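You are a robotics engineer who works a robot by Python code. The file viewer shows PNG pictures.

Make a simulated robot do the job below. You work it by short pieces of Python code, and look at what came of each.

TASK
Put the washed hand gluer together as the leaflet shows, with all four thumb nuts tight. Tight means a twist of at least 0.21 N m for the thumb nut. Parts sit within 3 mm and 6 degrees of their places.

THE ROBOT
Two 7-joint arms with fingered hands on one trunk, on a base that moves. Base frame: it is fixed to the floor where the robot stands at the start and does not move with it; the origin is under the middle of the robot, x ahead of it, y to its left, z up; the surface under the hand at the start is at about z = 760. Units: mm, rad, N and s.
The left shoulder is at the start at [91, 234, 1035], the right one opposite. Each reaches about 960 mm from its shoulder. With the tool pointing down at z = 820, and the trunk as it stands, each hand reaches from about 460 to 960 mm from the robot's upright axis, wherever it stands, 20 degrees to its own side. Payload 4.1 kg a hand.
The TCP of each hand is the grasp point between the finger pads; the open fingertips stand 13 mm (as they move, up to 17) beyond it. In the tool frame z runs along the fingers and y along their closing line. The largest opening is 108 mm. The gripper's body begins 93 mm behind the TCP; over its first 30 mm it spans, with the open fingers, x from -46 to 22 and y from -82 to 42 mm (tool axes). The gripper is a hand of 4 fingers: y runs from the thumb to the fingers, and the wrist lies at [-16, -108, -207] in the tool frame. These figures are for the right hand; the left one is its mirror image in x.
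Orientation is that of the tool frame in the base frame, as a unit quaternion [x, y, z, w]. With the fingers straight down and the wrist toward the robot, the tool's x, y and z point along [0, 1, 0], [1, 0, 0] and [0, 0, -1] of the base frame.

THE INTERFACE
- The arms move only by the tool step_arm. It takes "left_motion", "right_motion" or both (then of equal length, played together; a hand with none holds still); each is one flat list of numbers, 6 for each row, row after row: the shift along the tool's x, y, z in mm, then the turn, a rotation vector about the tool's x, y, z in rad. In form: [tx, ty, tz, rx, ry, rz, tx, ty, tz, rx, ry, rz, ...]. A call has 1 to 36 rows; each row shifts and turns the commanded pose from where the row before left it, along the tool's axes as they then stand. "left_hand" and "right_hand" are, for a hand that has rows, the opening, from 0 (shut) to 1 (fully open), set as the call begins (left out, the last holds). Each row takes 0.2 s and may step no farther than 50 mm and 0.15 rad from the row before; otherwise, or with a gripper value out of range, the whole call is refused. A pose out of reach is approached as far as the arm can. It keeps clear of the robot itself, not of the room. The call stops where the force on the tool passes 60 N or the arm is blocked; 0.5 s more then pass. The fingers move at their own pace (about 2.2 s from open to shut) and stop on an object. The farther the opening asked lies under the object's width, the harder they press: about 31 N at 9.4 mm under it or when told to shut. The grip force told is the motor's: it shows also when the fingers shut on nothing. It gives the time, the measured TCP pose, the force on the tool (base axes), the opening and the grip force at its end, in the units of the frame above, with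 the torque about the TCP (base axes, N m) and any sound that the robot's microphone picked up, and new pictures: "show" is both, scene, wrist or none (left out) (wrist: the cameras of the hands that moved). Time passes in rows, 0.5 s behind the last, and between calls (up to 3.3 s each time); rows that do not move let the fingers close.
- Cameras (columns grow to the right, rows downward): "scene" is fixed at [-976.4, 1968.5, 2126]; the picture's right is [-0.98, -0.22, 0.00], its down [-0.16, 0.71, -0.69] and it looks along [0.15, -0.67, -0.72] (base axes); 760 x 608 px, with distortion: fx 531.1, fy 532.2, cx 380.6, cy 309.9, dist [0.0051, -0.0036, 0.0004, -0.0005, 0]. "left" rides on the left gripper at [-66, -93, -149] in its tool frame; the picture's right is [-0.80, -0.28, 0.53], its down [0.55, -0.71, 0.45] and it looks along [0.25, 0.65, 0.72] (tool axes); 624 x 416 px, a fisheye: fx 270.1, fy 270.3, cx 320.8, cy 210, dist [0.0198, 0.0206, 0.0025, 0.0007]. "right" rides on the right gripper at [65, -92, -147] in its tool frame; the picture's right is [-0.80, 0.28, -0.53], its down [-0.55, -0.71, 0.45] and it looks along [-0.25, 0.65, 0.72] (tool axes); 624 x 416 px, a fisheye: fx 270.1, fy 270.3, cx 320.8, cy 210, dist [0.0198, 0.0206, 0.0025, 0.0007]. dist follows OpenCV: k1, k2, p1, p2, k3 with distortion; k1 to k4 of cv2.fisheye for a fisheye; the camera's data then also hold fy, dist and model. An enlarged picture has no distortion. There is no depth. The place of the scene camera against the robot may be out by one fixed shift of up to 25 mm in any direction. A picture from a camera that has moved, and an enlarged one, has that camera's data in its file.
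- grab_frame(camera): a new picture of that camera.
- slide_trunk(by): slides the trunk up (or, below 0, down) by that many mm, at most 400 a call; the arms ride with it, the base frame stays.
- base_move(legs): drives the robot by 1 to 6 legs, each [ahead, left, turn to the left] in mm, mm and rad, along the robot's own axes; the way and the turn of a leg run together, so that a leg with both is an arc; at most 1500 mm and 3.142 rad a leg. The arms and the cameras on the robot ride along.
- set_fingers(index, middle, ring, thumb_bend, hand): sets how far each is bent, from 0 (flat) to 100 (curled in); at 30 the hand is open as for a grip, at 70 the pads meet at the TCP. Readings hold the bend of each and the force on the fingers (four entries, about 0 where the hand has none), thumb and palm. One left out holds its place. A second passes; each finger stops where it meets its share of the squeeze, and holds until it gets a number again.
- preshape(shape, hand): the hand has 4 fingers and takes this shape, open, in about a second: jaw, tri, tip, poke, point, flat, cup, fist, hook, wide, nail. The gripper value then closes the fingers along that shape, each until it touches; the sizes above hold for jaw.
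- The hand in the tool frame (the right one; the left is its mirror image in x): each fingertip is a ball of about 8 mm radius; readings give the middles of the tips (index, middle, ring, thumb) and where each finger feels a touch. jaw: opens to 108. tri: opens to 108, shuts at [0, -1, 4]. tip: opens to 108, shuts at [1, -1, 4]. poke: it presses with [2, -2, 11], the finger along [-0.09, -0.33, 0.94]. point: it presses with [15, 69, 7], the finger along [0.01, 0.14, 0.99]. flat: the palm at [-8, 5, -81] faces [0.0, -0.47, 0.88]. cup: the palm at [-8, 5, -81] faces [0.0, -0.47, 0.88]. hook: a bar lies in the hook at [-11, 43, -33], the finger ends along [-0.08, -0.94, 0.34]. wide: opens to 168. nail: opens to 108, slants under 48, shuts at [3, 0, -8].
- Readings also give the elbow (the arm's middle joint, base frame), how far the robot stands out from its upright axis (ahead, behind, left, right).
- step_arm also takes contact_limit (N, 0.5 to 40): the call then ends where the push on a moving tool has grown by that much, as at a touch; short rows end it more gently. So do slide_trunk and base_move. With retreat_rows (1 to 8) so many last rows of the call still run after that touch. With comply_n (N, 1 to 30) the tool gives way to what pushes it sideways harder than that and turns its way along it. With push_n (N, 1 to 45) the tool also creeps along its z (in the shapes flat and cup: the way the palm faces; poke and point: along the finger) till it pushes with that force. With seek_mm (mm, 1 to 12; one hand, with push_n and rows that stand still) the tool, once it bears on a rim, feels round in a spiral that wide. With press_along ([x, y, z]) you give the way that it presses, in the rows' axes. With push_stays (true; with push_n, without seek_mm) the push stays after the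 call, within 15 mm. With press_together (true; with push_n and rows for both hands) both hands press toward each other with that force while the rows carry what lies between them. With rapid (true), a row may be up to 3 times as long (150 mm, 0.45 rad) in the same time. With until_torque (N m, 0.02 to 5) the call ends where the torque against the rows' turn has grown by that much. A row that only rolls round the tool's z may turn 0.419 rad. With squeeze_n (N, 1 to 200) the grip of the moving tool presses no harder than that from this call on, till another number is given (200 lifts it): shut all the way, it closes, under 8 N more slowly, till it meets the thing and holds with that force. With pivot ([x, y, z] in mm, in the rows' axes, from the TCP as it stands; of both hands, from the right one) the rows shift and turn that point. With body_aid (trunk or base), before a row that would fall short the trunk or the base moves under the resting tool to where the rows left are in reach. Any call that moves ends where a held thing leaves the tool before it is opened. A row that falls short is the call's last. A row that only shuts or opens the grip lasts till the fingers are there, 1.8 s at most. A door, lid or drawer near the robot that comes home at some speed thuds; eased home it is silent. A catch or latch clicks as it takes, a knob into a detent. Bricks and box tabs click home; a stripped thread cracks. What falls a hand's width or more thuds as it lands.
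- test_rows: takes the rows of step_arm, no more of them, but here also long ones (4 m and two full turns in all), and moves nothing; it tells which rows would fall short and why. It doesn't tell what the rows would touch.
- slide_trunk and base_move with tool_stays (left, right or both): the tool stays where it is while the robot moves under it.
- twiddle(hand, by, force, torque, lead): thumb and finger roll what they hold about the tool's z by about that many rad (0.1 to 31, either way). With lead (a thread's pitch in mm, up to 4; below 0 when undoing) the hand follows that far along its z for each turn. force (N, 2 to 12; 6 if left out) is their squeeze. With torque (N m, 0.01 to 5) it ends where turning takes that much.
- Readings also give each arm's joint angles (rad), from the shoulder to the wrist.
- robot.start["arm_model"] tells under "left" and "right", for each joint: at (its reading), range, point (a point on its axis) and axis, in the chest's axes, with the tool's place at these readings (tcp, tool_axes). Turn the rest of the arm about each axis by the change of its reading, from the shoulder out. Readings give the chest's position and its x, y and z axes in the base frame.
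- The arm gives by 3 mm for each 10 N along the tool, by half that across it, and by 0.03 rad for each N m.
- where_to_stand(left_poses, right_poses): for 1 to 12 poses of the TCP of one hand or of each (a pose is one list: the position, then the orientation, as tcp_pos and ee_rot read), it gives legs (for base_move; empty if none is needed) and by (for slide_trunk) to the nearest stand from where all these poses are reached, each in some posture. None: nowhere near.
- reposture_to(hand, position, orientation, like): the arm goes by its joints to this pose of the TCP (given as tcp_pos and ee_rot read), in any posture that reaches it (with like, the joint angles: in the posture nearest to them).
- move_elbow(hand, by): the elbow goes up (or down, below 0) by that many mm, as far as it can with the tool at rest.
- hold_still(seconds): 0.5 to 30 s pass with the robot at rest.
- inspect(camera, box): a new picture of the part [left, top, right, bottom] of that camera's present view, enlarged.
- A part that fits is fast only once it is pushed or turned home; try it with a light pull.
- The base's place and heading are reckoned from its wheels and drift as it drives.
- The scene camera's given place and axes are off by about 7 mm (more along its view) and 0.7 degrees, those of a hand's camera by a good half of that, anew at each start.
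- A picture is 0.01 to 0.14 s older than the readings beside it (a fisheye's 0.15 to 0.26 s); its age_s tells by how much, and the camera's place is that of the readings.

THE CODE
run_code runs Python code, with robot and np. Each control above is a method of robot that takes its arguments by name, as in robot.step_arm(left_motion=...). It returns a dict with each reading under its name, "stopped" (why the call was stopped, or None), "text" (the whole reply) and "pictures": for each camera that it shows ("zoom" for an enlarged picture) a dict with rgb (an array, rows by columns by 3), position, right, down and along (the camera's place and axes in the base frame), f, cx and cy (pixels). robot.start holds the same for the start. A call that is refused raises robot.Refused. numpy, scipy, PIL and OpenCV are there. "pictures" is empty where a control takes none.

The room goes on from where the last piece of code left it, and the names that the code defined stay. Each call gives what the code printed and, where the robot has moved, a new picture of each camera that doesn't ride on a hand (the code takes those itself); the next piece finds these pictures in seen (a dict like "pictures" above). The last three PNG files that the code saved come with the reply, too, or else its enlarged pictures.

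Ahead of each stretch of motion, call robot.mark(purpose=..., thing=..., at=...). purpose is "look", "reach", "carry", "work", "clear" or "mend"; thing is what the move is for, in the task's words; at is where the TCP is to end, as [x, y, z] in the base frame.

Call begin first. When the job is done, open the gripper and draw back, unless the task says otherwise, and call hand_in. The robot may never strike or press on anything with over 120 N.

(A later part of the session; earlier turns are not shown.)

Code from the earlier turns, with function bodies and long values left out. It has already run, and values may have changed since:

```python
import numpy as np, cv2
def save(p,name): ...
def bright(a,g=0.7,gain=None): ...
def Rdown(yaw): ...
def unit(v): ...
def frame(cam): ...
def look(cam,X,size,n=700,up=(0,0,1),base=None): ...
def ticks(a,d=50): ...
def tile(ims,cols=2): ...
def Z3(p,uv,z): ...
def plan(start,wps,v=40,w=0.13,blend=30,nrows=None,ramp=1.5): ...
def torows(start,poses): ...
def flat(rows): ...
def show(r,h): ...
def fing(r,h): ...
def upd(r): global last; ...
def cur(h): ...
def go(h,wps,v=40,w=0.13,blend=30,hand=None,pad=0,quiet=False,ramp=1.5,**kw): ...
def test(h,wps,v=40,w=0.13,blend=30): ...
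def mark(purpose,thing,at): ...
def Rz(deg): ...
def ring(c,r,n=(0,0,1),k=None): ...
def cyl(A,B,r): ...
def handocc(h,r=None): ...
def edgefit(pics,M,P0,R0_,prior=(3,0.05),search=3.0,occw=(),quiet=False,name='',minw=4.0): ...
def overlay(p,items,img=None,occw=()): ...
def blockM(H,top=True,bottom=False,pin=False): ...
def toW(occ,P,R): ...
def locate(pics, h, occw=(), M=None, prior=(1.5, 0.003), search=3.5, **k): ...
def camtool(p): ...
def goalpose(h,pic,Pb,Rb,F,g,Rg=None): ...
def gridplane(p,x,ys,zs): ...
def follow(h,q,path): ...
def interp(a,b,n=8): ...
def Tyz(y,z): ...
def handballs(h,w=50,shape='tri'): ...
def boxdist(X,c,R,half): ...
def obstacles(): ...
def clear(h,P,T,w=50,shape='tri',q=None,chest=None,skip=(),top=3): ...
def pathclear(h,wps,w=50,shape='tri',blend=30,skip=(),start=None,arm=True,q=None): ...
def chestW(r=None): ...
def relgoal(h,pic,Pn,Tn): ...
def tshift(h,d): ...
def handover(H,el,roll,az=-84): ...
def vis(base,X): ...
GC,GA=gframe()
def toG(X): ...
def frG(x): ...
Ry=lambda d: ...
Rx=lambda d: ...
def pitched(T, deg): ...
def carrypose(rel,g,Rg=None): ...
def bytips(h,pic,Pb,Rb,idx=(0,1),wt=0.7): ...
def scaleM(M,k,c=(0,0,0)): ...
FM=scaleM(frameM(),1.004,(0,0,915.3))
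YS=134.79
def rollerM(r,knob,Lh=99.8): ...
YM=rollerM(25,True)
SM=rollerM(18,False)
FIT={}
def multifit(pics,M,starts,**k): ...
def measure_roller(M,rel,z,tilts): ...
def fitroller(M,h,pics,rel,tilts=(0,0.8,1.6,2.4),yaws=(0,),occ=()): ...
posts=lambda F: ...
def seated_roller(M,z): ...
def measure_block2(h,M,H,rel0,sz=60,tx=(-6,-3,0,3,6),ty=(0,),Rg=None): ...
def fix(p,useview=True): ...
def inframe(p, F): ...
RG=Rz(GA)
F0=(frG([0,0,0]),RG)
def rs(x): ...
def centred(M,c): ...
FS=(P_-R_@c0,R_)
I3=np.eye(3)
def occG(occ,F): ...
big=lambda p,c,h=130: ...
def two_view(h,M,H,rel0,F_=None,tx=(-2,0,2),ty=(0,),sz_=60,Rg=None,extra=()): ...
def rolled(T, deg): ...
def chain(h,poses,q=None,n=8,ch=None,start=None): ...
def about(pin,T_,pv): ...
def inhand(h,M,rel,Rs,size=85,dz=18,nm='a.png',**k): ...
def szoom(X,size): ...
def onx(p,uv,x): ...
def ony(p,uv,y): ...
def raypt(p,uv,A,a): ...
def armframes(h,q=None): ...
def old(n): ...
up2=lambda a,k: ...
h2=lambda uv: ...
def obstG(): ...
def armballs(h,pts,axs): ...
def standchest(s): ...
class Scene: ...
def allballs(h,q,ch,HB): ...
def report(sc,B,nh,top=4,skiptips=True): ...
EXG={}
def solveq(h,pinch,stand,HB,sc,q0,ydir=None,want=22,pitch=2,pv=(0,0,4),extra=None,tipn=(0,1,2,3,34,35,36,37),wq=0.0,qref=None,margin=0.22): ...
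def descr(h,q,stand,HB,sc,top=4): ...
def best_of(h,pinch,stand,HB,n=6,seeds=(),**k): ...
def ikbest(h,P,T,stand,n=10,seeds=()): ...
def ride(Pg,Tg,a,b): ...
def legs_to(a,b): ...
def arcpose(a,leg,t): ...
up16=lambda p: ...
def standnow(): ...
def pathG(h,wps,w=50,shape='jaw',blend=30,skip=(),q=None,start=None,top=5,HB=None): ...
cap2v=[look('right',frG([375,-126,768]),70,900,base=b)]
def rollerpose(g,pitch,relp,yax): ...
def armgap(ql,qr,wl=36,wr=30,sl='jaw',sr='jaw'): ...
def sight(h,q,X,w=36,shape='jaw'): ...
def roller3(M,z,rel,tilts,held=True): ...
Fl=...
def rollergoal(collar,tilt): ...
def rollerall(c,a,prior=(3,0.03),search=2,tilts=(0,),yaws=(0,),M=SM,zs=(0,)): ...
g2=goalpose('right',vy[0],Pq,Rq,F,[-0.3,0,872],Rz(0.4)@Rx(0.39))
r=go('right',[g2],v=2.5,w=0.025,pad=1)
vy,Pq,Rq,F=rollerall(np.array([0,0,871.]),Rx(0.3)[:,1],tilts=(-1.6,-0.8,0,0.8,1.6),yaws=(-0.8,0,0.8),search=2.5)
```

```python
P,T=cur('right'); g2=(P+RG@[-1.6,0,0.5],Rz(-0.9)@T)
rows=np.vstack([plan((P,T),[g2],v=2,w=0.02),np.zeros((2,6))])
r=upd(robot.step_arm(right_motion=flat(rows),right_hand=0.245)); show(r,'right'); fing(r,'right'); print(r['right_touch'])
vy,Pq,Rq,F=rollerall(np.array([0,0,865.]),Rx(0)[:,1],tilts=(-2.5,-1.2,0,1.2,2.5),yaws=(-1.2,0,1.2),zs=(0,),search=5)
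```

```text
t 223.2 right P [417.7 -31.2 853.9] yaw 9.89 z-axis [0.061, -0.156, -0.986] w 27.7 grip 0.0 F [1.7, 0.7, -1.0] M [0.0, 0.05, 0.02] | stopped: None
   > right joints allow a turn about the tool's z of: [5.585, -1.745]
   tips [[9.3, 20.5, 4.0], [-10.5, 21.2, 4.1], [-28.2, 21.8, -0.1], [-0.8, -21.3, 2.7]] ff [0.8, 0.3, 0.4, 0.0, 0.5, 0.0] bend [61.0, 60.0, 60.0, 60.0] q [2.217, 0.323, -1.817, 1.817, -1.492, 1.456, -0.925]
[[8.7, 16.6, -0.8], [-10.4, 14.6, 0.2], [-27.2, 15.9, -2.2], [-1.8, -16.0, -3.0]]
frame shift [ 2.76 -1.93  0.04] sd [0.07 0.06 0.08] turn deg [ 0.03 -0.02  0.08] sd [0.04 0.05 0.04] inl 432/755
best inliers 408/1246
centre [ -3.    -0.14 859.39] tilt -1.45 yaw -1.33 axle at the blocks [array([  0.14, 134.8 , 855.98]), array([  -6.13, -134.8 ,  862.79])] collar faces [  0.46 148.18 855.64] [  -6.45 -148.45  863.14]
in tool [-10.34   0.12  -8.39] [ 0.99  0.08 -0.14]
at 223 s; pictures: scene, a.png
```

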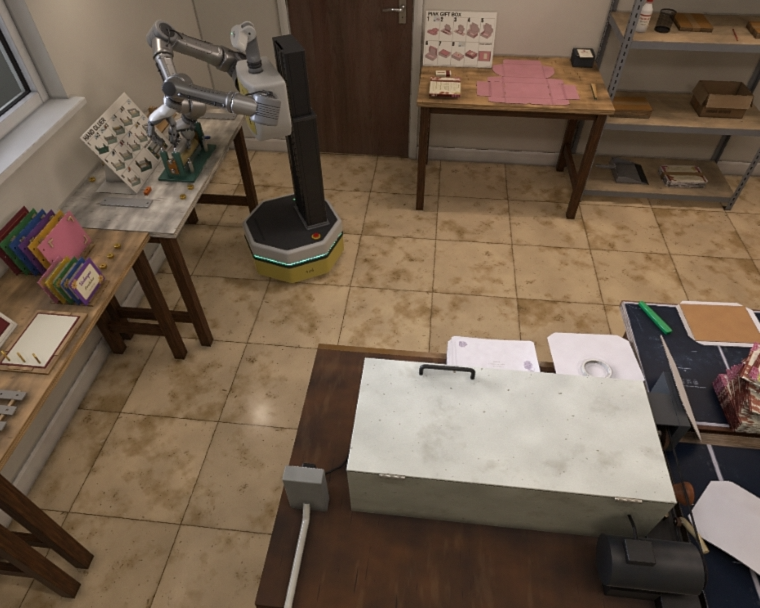

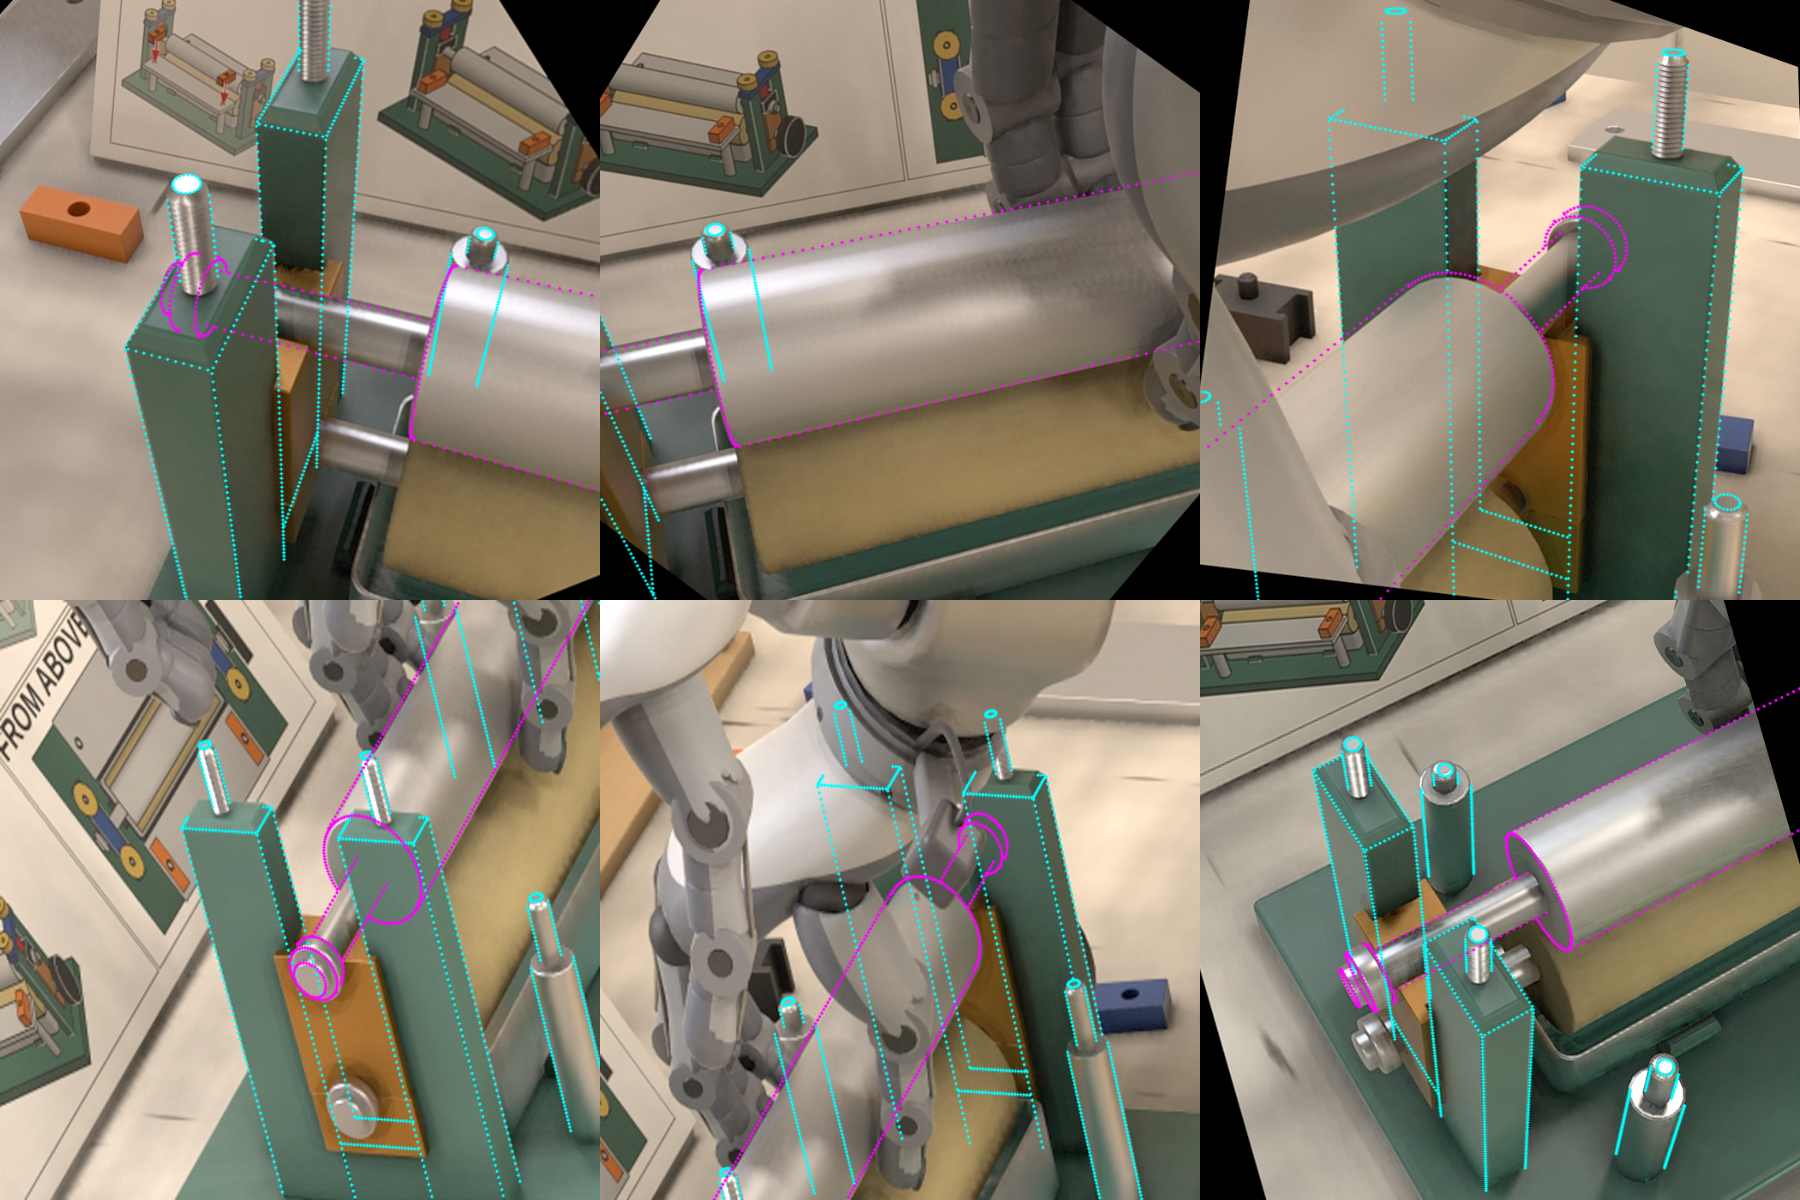

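```python
P,T=cur('right'); g2=(P+RG@[3.3,0,-0.3],Rz(0.4)@T)
mark('work','steel roller',g2[0])
r=go('right',[g2],v=1.5,pad=1,contact_limit=10); fing(r,'right')
vy,Pq,Rq,F=rollerall(np.array([0,0,856.]),Rx(0)[:,1],tilts=(-1.4,-0.7,0),yaws=(-1.2,-0.6,0),zs=(0,),search=3)
```

```text
t 224.9 right P [420.1 -31.9 852.6] yaw 9.89 z-axis [0.061, -0.156, -0.986] w 26.4 grip 3.0 F [1.8, 0.0, -1.1] M [0.02, 0.04, -0.04] | stopped: None
   > right joints allow a turn about the tool's z of: [5.585, -1.745]
   rows 5 err [-0.88 -0.96 -1.  ] [ 0.  0. -7.]
   tips [[8.7, 20.2, 5.9], [-10.5, 21.2, 4.1], [-26.6, 22.0, -0.1], [-0.8, -21.3, 2.7]] ff [3.4, 1.5, 1.1, 0.0, 4.2, 0.0] bend [61.0, 60.0, 60.0, 59.0] q [2.213, 0.326, -1.82, 1.815, -1.497, 1.454, -0.927]
frame shift [ 1.72 -1.71 -0.09] sd [0.07 0.06 0.08] turn deg [0.11 0.01 0.14] sd [0.04 0.05 0.04] inl 456/781
best inliers 537/1286
centre [  0.47  -0.6  854.11] tilt -0.97 yaw -0.74 axle at the blocks [array([  2.22, 134.8 , 851.81]), array([  -1.26, -134.8 ,  856.39])] collar faces [  2.38 147.77 851.59] [  -1.45 -148.97  856.63]
in tool [-9.83  0.97 -3.69] [ 0.99  0.07 -0.15]
at 225 s; pictures: scene, a.png
```

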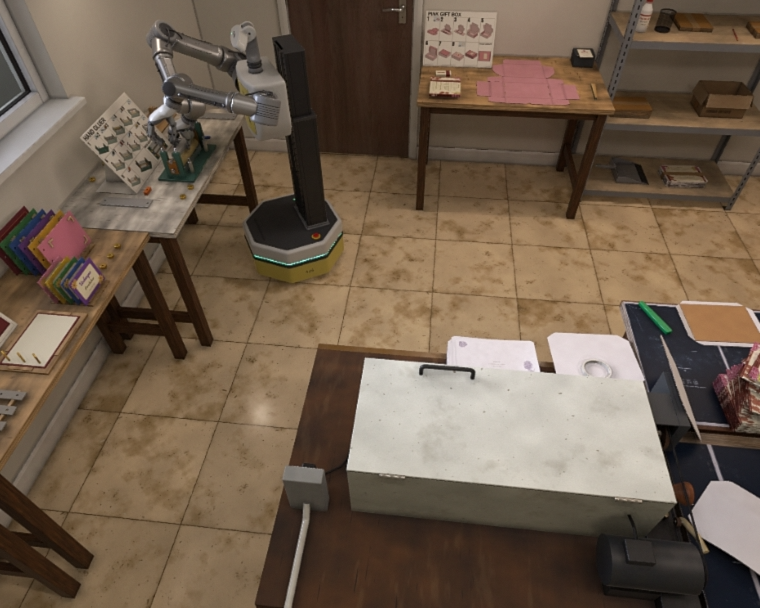

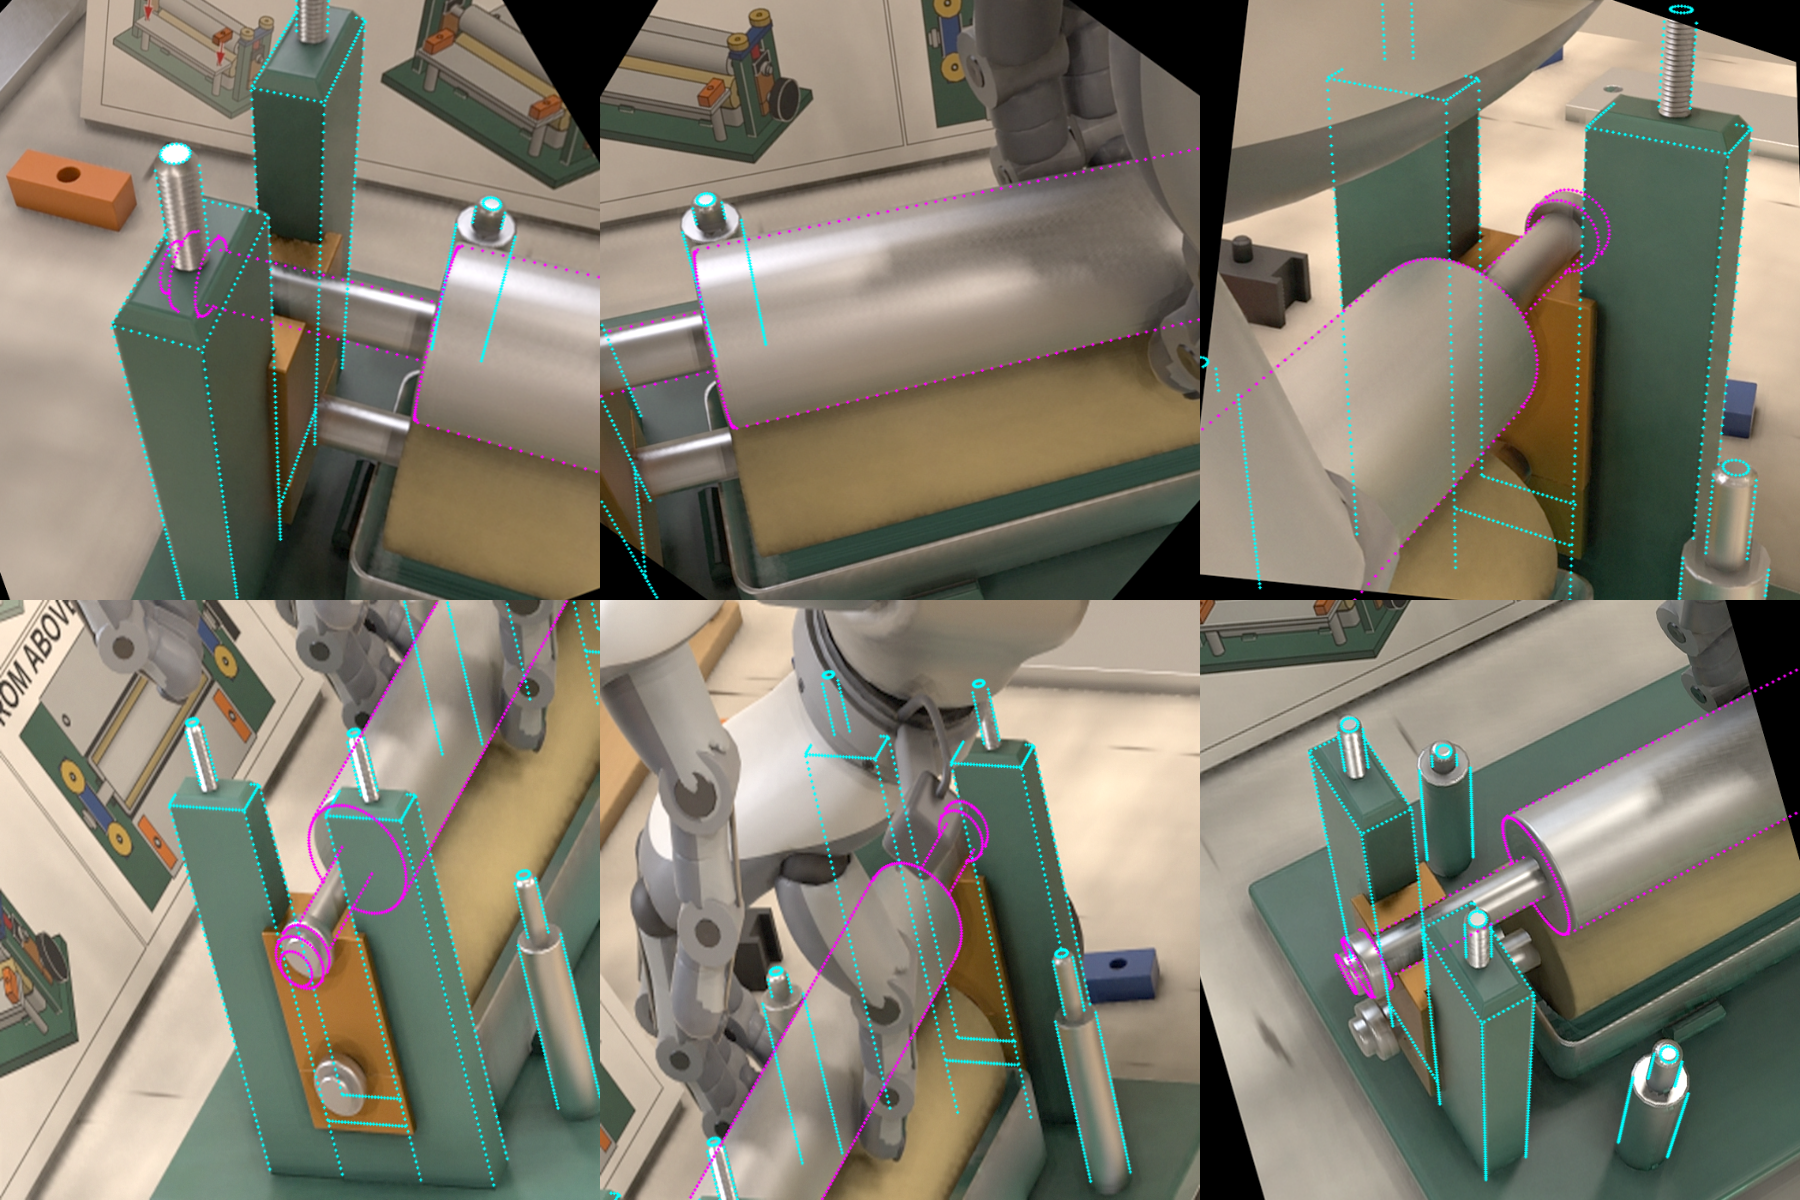

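```python
def capM(H,ph,k=1.012,pr=3.6):
    M=scaleM(blockM(H/k,top=False,bottom=True),k); s=cyl((0,0,0),(0,0,ph-1.4),pr)
    M['e']=np.vstack([M['e'],ring((0,0,0),pr,k=22),ring((0,0,ph),pr-1.4,k=16)]); M['occ']=M['occ']+[s]; M['sil']=[s]; M['step']=0.6; return M
v=cap2v[0]; c0_=Z3(v,(381*9/7,283*9/7),761.5+15); print(toG(c0_))
for H in (14,15,16,17):
    for ph in (8,9.5):
        M=capM(H,ph); c_=Z3(v,(381*9/7,283*9/7),761.5+H)
        best=None
        for a in (66,72,78):
            P_,R_=edgefit(v,M,c_,Rz(a+GA),prior=(2,[0.003,0.003,0.05]),search=2,depth=2,quiet=True)
            if best is None or FIT['inl']>best[0]: best=(FIT['inl'],FIT['n'],P_,R_)
        print(H,ph,best[:2],toG(best[2]-[0,0,H]),np.degrees(np.arctan2(best[3][1,0],best[3][0,0]))-GA)
        if (H,ph)==(15,9.5): keep=(M,best[2],best[3])
save(tile([ticks(bright(v)),overlay(v,[keep])]),'a.png')
```

```text
[ 381.54 -124.18  771.97]
14 8 (264, 415) [ 381.76 -124.06  758.17] 66.15496750276387
14 9.5 (259, 419) [ 381.76 -124.05  758.17] 66.16733145626898
15 8 (279, 421) [ 381.41 -124.35  757.49] 66.1599701202686
15 9.5 (276, 425) [ 381.4  -124.36  757.5 ] 66.17747373299453
16 8 (323, 428) [ 380.79 -124.88  757.04] 66.11694309287662
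16 9.5 (316, 432) [ 380.77 -124.88  757.05] 66.11960263301272
17 8 (286, 434) [ 379.09 -126.27  757.45] 65.58615752094342
17 9.5 (286, 438) [ 379.02 -126.33  757.5 ] 65.58559980838432
at 225 s; pictures: a.png
```

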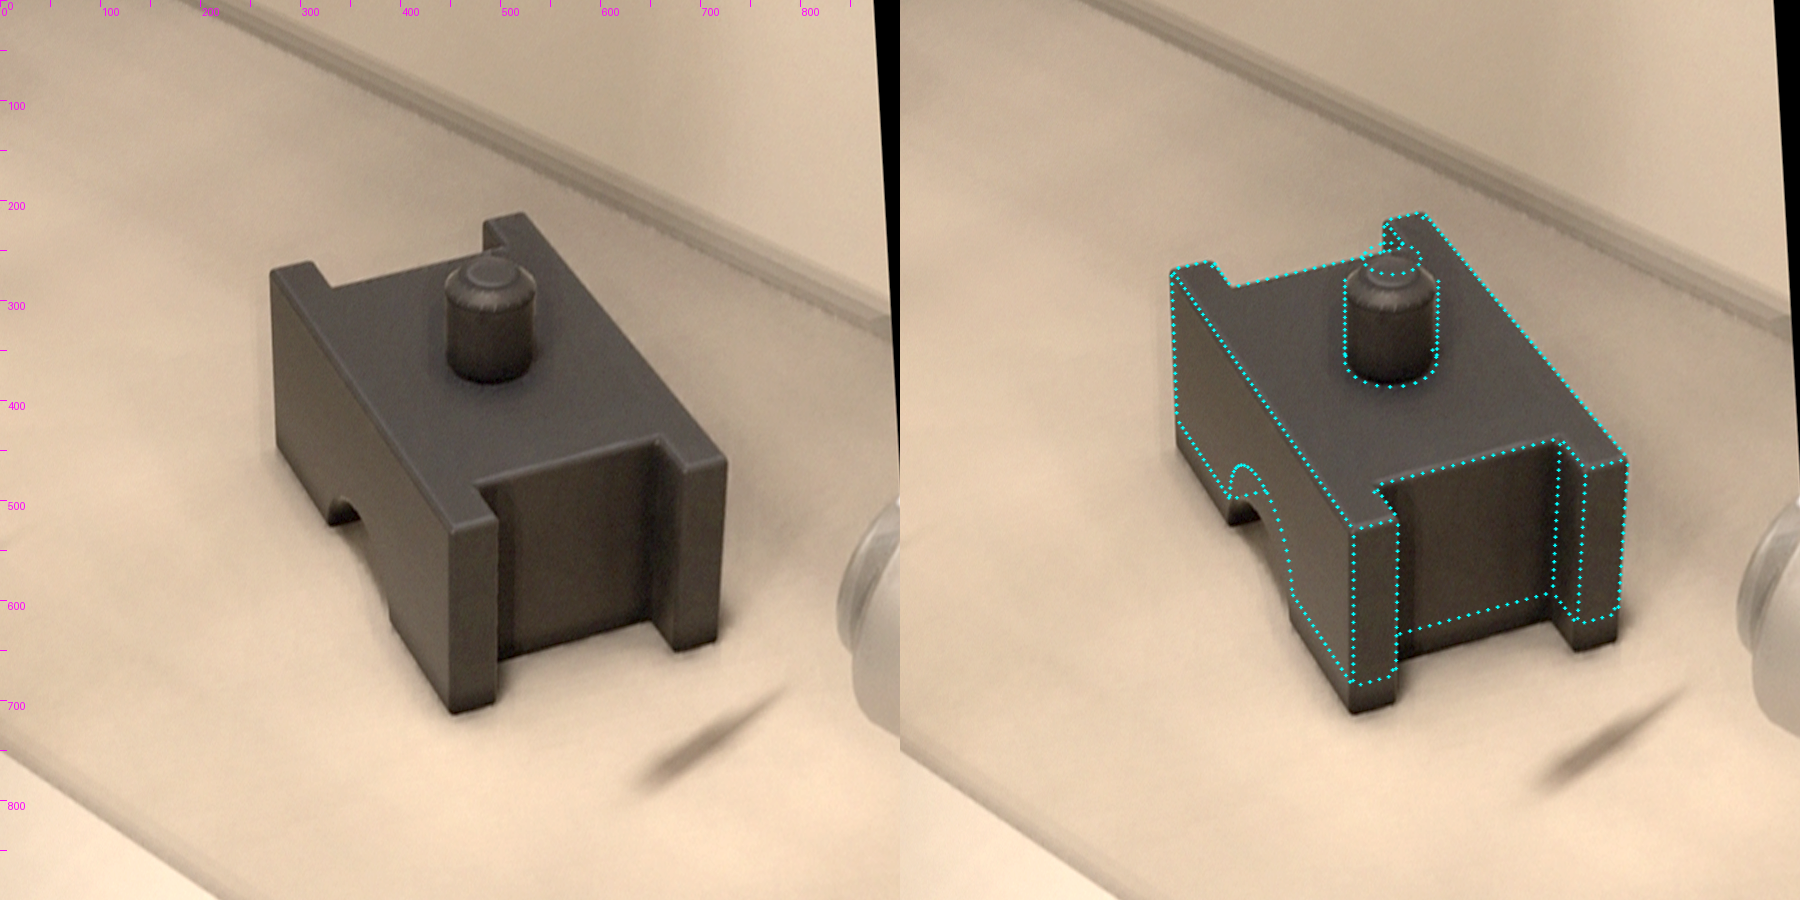

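```python
for H in (17.4,17.7,18,18.3):
    for ph in (7.4,8,8.6):
        M=capM(H,ph,pr=3.4); P_,R_=edgefit(v,M,keep[1],keep[2],prior=(2,[0.003,0.003,0.05]),search=1,depth=2,quiet=True); print(H,ph,FIT['inl'],toG(P_-[0,0,H]))
HC=17.8; CM=capM(HC,8,pr=3.4); Pc2,Rc2=edgefit(v,CM,keep[1],keep[2],prior=(2,[0.003,0.003,0.05]),search=1,depth=2)
save(overlay(v,[(CM,Pc2,Rc2)]),'a.png')
print(toG([598.3,-251.8,785.8]),toG([592.8,-206.2,780.4]))
Pc1=np.array([598.3,-251.8,761.5+HC]); Rc1=Rz(11)
b=frame('right'); v1=look('right',Pc1-[0,0,6],70,700,base=b); save(overlay(v1,[(CM,Pc1,Rc1)]),'b.png')
```

```text
17.4 7.4 332 [ 379.9  -125.62  756.4 ]
17.4 8 338 [ 379.91 -125.61  756.38]
17.4 8.6 335 [ 379.93 -125.6   756.35]
17.7 7.4 368 [ 380.51 -125.09  755.59]
17.7 8 381 [ 380.49 -125.11  755.61]
17.7 8.6 377 [ 380.55 -125.06  755.54]
18 7.4 371 [ 381.13 -124.53  754.76]
18 8 380 [ 381.12 -124.54  754.79]
18 8.6 376 [ 381.18 -124.5   754.72]
18.3 7.4 352 [ 381.56 -124.15  754.1 ]
18.3 8 361 [ 381.57 -124.14  754.09]
18.3 8.6 355 [ 381.61 -124.12  754.04]
 shift [-0.61 -0.62  0.61] sd [0.25 0.28 0.28] turn deg [ 0.05  0.13 -0.05] sd [0.13 0.13 0.13] inl 381/440
[ 154.7  -232.59  781.27] [ 154.1  -186.67  775.87]
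at 225 s; pictures: a.png, b.png
```

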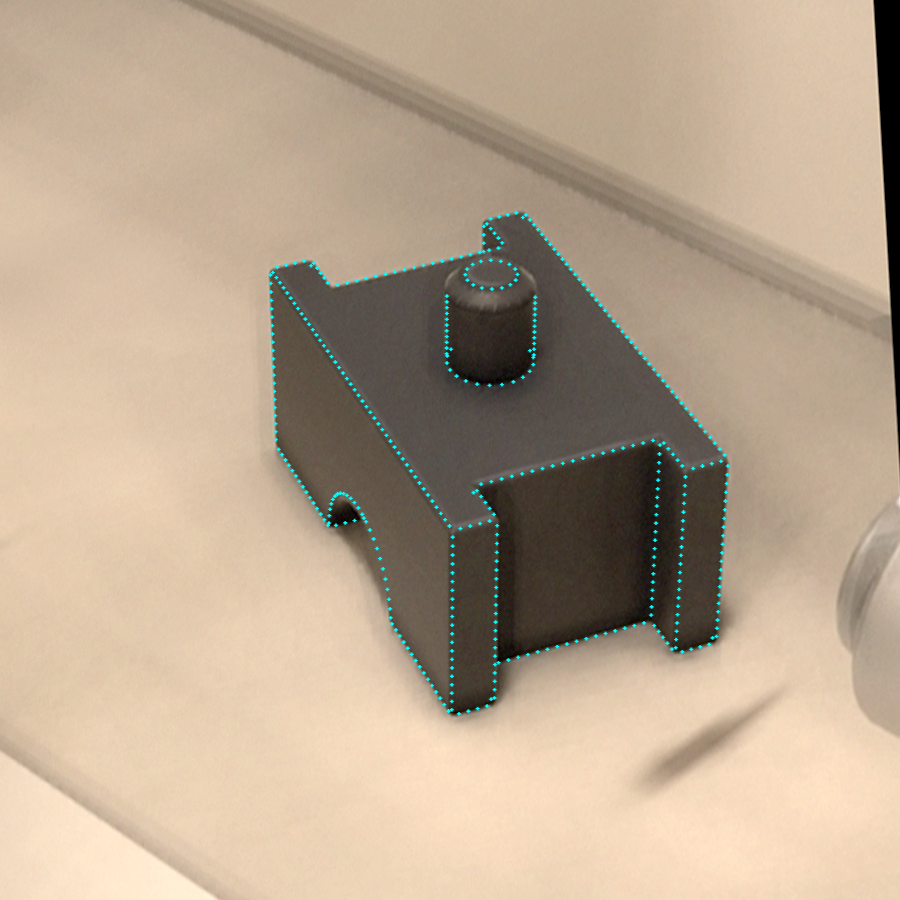

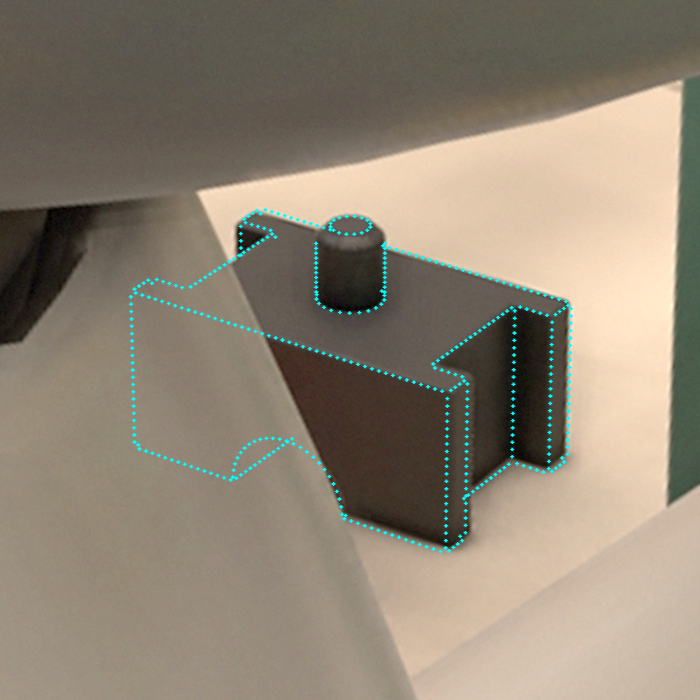

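```python
bxG=lambda x,y,z:(np.array([np.mean(x),np.mean(y),np.mean(z)]),np.eye(3),np.array([abs(x[1]-x[0]),abs(y[1]-y[0]),abs(z[1]-z[0])])/2)
EXG['spring1']=bxG((146,162),(-195.4,-178),(757,775.5)); EXG['steel']=bxG((-15,15),(-100,100),(840,873.5))
P,T=cur('right')
for ln in (0,-8,-12):
    Tt=rolled(pitched(Rdown(11-90),1.5),ln); g=Pc1-[0,0,5.5]-Tt@[-0.3,-0.5,3.5]
    wr=[(P+[0,0,45],T),(frG([45,-120,965]),Rdown(-35)),(g+[-6,0,90],Tt),(g,Tt)]
    print(ln); pathG('right',wr,w=32,blend=[15,50,30],skip=('steel',))
test('right',wr,blend=[15,50,30])
```

```text
0
clearance [(-8.5, 'leaflet', 53, [155, -233, 773]), (-1.4, 'spring1', 33, [155, -233, 773]), (2.2, 'table', 30, [155, -233, 773]), (20.5, 'stud+1-1', 30, [69, -146, 941]), (28.6, 'prop', 'arm2', [155, -233, 773])] margin 0.32 err 0.0 [ 1.8   0.88 -2.    1.84 -1.32  1.62  0.  ]
-8
clearance [(-1.7, 'spring1', 33, [155, -233, 773]), (-0.9, 'table', 20, [155, -233, 773]), (14.0, 'leaflet', 53, [155, -233, 773]), (20.3, 'stud+1-1', 30, [69, -146, 941]), (28.6, 'post+1-1', 30, [81, -159, 929])] margin 0.34 err 0.0 [ 1.83  0.85 -2.01  1.91 -1.4   1.61  0.17]
-12
clearance [(-2.8, 'table', 20, [154, -233, 773]), (-2.0, 'spring1', 33, [154, -233, 773]), (20.2, 'stud+1-1', 30, [69, -146, 941]), (22.0, 'post+1-1', 50, [154, -233, 773]), (23.6, 'leaflet', 36, [154, -233, 773])] margin 0.35 err 0.0 [ 1.84  0.83 -2.02  1.94 -1.44  1.6   0.25]
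every row is in reach
right fingertips at the last pose, as now bent (base frame): [[614.0, -268.0, 776.0], [596.0, -273.0, 773.0], [579.0, -277.0, 773.0], [596.0, -229.0, 775.0]]
at 225 s; pictures: scene
```

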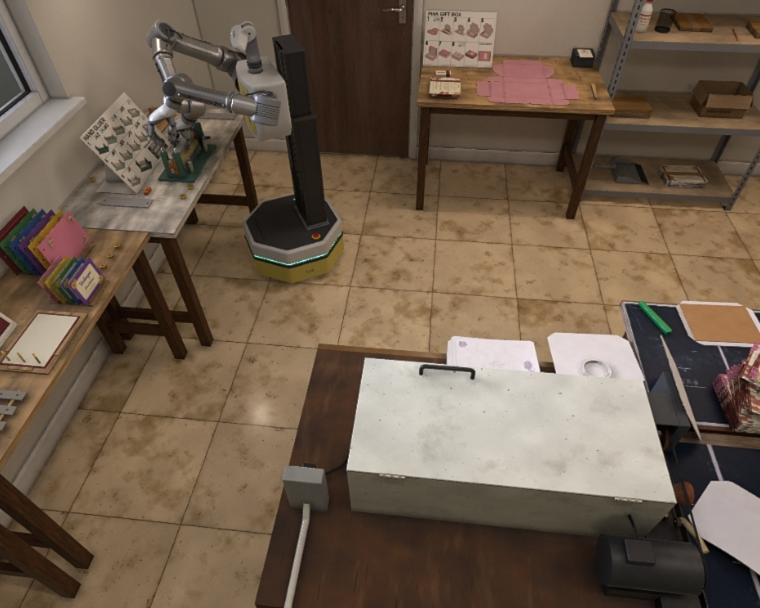

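```python
Tt=rolled(pitched(Rdown(11-90),1.5),-8); g=Pc1-[0,0,5.5]-Tt@[-0.3,-0.5,3.5]
wr=[(P+[0,0,45],T),(frG([45,-120,968]),Rdown(-35)),(g+[-14,0,100],Tt),(g+[-5,0,38],Tt)]
pathG('right',wr,w=48,blend=[15,50,30],skip=('steel',))
rows=np.vstack([np.zeros((2,6)),plan(cur('right'),wr,v=34,blend=[15,50,30],ramp=2.2),np.zeros((1,6))]); print(len(rows))
mark('reach','black cap',g)
r=upd(robot.step_arm(right_motion=flat(rows),right_hand=0.45)); show(r,'right'); fing(r,'right')
def ontable(h,M,P0,R0_,size=70,dz=6,search=4,yaws=(0,),nm='a.png',H=None,base=None,n=900):
    v=look(h,P0-[0,0,dz],size,n,base=base); Pc,Tc=camtool(v)
    P_,R_=multifit(v,M,[(P0,Rz(a)@R0_) for a in yaws],prior=(2,[0.003,0.003,0.05]),search=search,depth=2,occw=handocc(h))
    print('found',np.round(P_,2),'G',np.round(toG(P_),1),'shift',np.round(P_-P0,2),'yaw %.2f'%np.degrees(np.arctan2(R_[1,0],R_[0,0])),'in tool',np.round(Tc.T@(P_-Pc),2),'pic-read',np.round(Pc-cur(h)[0],1))
    if nm: save(overlay(v,[(M,P_,R_)],occw=handocc(h)),nm)
    return v,P_,R_
v1,P1,R1=ontable('right',CM,Pc1,Rc1,yaws=(-3,0,3))
sz_=[inframe(szoom(frG([0,y,856]),150),FS) for y in (125,-125)]
save(tile([overlay(s,[(SM,np.array([0,0,855.4]),I3)]) for s in sz_]),'b.png')
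```

```text
clearance [(19.7, 'stud+1-1', 30, [74, -154, 939]), (21.7, 'spring1', 30, [150, -232, 811]), (28.1, 'post+1-1', 30, [85, -166, 928]), (35.3, 'leaflet', 36, [150, -232, 811]), (37.3, 'table', 20, [150, -232, 811])] margin 0.34 err 0.0 [ 1.91  0.88 -2.01  1.94 -1.34  1.64  0.14]
21
t 230.6 right P [ 593.2 -249.7  815.9] yaw -78.57 z-axis [0.138, -0.0, -0.99] w 46.5 grip 0.2 F [0.1, 0.7, 0.1] M [-0.03, 0.01, -0.03] | stopped: None
   > right joints allow a turn about the tool's z of: [2.967, -2.618]
   tips [[9.1, 32.3, 5.0], [-9.0, 31.3, 4.2], [-26.3, 32.6, -0.1], [-3.0, -32.8, 4.6]] ff [0.0, 0.0, 0.1, 0.1, 0.0, 0.1] bend [51.0, 52.0, 52.0, 53.0] q [2.039, 0.826, -2.176, 1.948, -1.262, 1.511, 0.103]
best inliers 315/353
found [ 599.74 -254.29  778.89] G [ 155.9 -235.2  774.4] shift [ 1.44 -2.49 -0.41] yaw 12.68 in tool [ 1.47  4.07 39.84] pic-read [-1.1 -0.8  2.1]
at 231 s; pictures: scene, a.png, b.png
```

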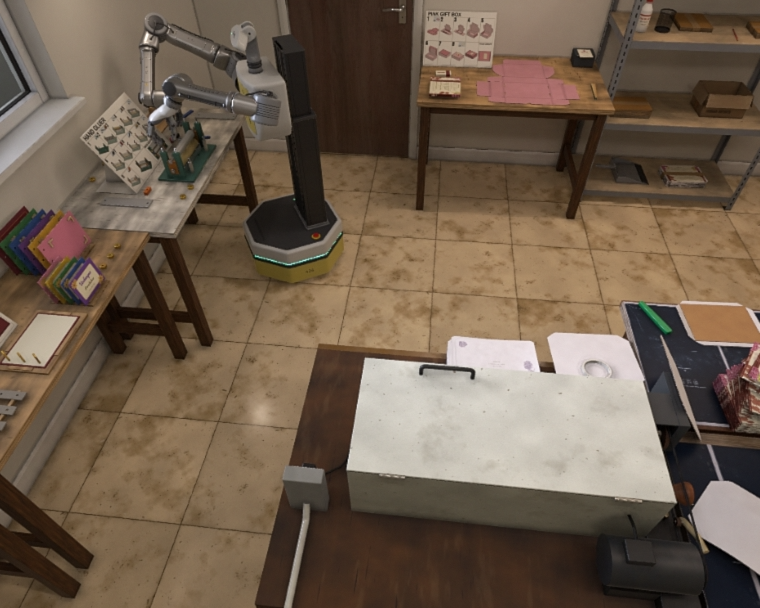

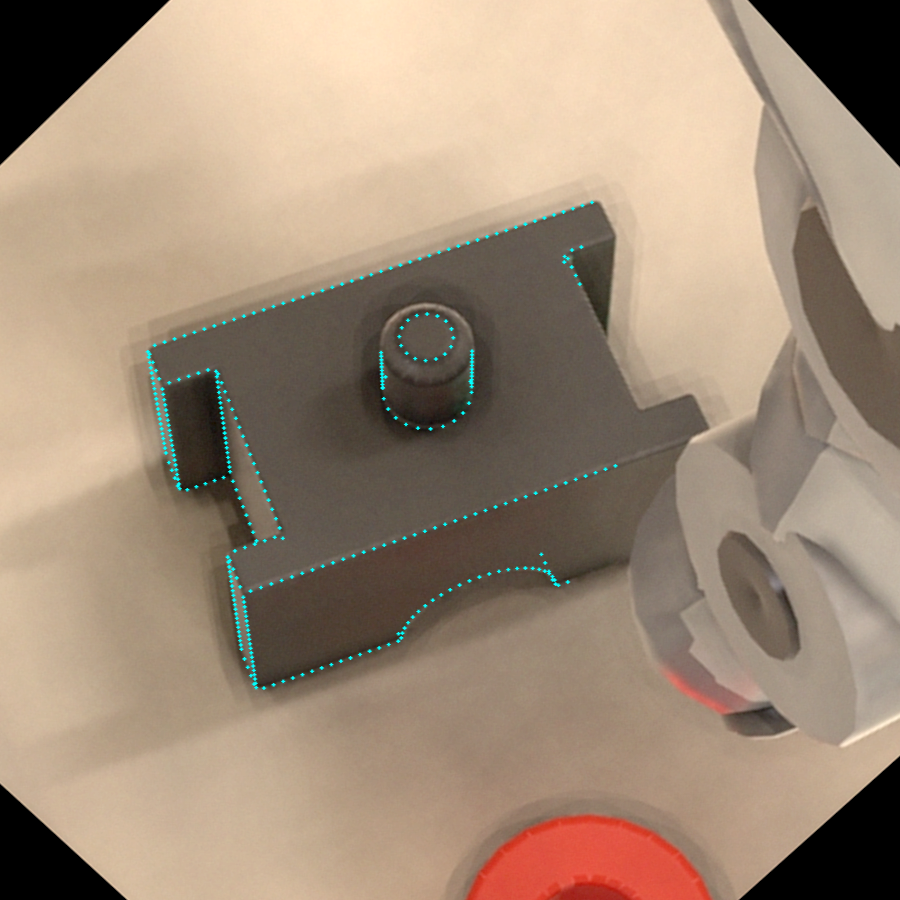

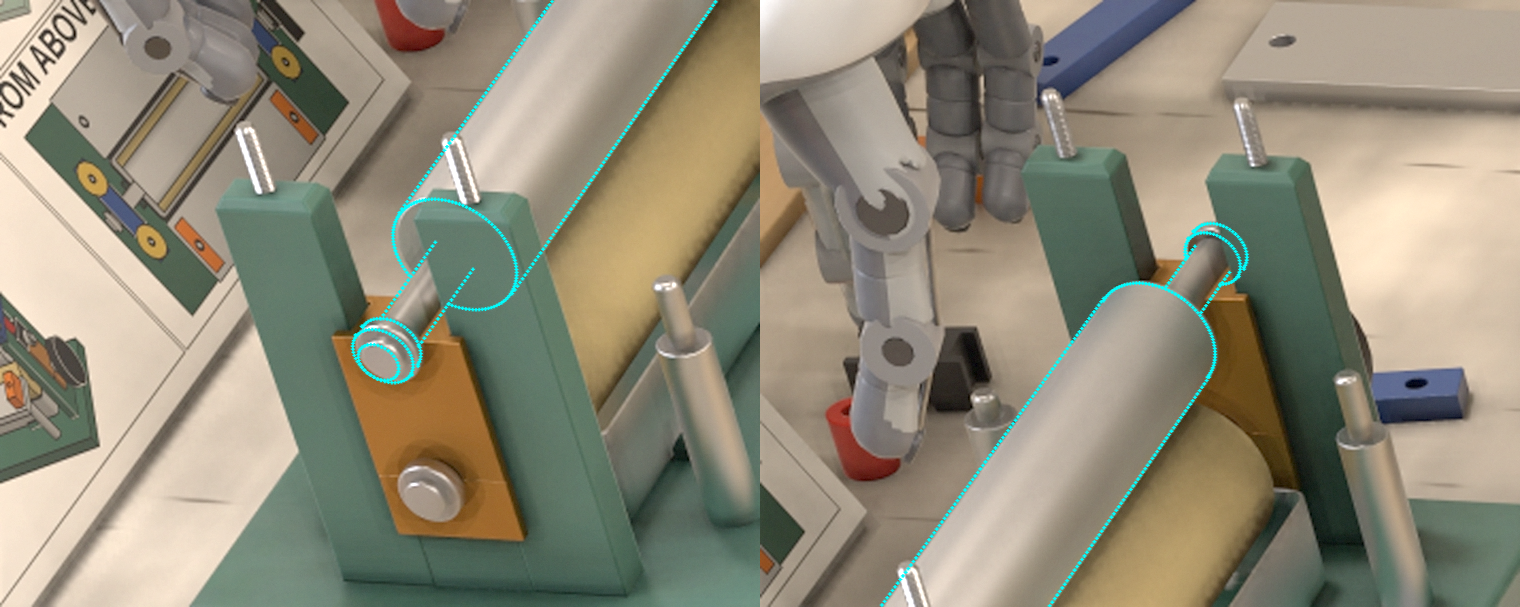

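```python
Tt=rolled(pitched(Rdown(12.5-90),1.5),-7); g=P1-[0,0,5.0]-Tt@[-0.5,-1.2,3.6]; gr=relgoal('right',v1,g,Tt)
r=go('right',[(gr[0]+[0,0,14],gr[1]),gr],v=9,blend=6,hand=0.28,ramp=2.5,pad=1); fing(r,'right')
v1,P1,R1=ontable('right',CM,P1,R1)
```

```text
t 232.4 right P [ 602.4 -255.6  775.9] yaw -77.52 z-axis [0.126, 0.004, -0.992] w 30.7 grip 0.0 F [-0.1, 0.3, 0.7] M [-0.01, 0.0, 0.03] | stopped: None
   > right joints allow a turn about the tool's z of: [3.142, -2.793]
   rows 9 err [ 1.23 -1.17  0.48] [-0.  -0.4 -2.1]
   tips [[7.8, 23.3, 3.6], [-10.6, 23.4, 5.7], [-26.9, 24.3, 0.4], [-1.0, -24.5, 2.7]] ff [0.0, 0.0, 0.0, 0.1, 0.0, 0.0] bend [59.0, 59.0, 59.0, 58.0] q [1.96, 0.806, -2.196, 1.927, -1.328, 1.459, 0.106]
best inliers 230/261
found [ 599.53 -254.06  775.81] G [ 155.7 -235.   771.3] shift [-0.2   0.23 -3.07] yaw 12.75 in tool [-0.74 -2.29  0.02] pic-read [-1.7 -0.5  0.1]
at 232 s; pictures: scene, a.png
```

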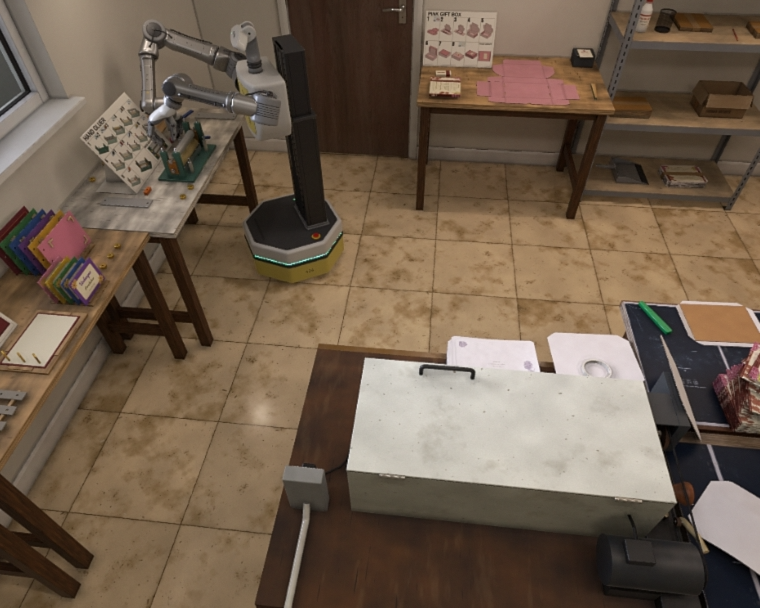

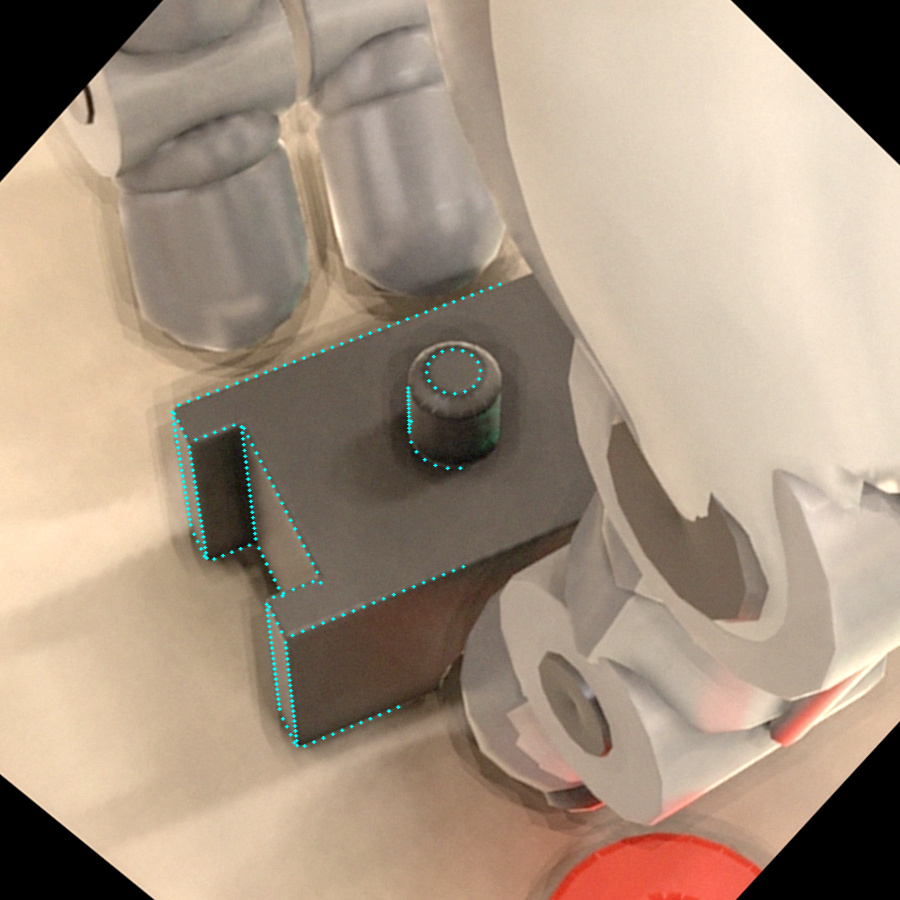

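```python
P,T=cur('right'); rows=np.vstack([torows((P,T),[(P+[0,0,-1.6]+T[:,1]*-1.3,T)]),np.zeros((4,6))])
r=upd(robot.step_arm(right_motion=flat(rows),right_hand=0.15,squeeze_n=12)); show(r,'right'); fing(r,'right')
if r['right_finger forces'][4]>3:
    P,T=cur('right'); mark('carry','black cap',frG([0,-YS,915]))
    r=go('right',[(P+[-1,-1,14],T)],v=6,pad=1); fing(r,'right')
v,Pt,Rt,rel=inhand('right',CM,[-0.7,-0.8,-1.6],[Rz(12.7)@Rx(t) for t in (0,-4,4)],size=65,dz=6)
```

```text
t 233.9 right P [ 601.3 -254.5  774. ] yaw -77.52 z-axis [0.126, 0.004, -0.992] w 20.0 grip 11.4 F [0.4, 0.4, -0.6] M [0.0, 0.03, 0.03] | stopped: None
   > right joints allow a turn about the tool's z of: [3.142, -2.793]
   tips [[8.4, 15.3, 3.9], [-10.0, 16.5, 4.7], [-26.8, 10.4, 0.5], [-0.2, -18.1, 2.1]] ff [5.2, 4.8, 0.1, 0.0, 9.6, 0.0] bend [64.0, 63.0, 68.0, 62.0] q [1.957, 0.803, -2.194, 1.923, -1.33, 1.457, 0.108]
t 235.4 right P [ 598.8 -255.8  788.4] yaw -77.52 z-axis [0.126, 0.004, -0.992] w 18.1 grip 8.4 F [-0.4, 0.2, -1.4] M [0.01, -0.03, -0.02] | stopped: None
   > right joints allow a turn about the tool's z of: [3.142, -2.793]
   rows 5 err [-1.5  -0.29  0.4 ] [0. 0. 0.]
   tips [[9.3, 17.3, 4.2], [-10.2, 15.7, 4.6], [-26.8, 10.4, 0.5], [-1.3, -17.9, 2.6]] ff [3.2, 3.6, 0.2, 0.0, 6.8, 0.1] bend [63.0, 63.0, 68.0, 62.0] q [1.981, 0.82, -2.185, 1.936, -1.314, 1.477, 0.098]
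best inliers 254/283
in tool [-0.7  -0.35 -2.38] rot vs first [-0.12 -1.18 -0.51]
at 235 s; pictures: scene, a.png
```

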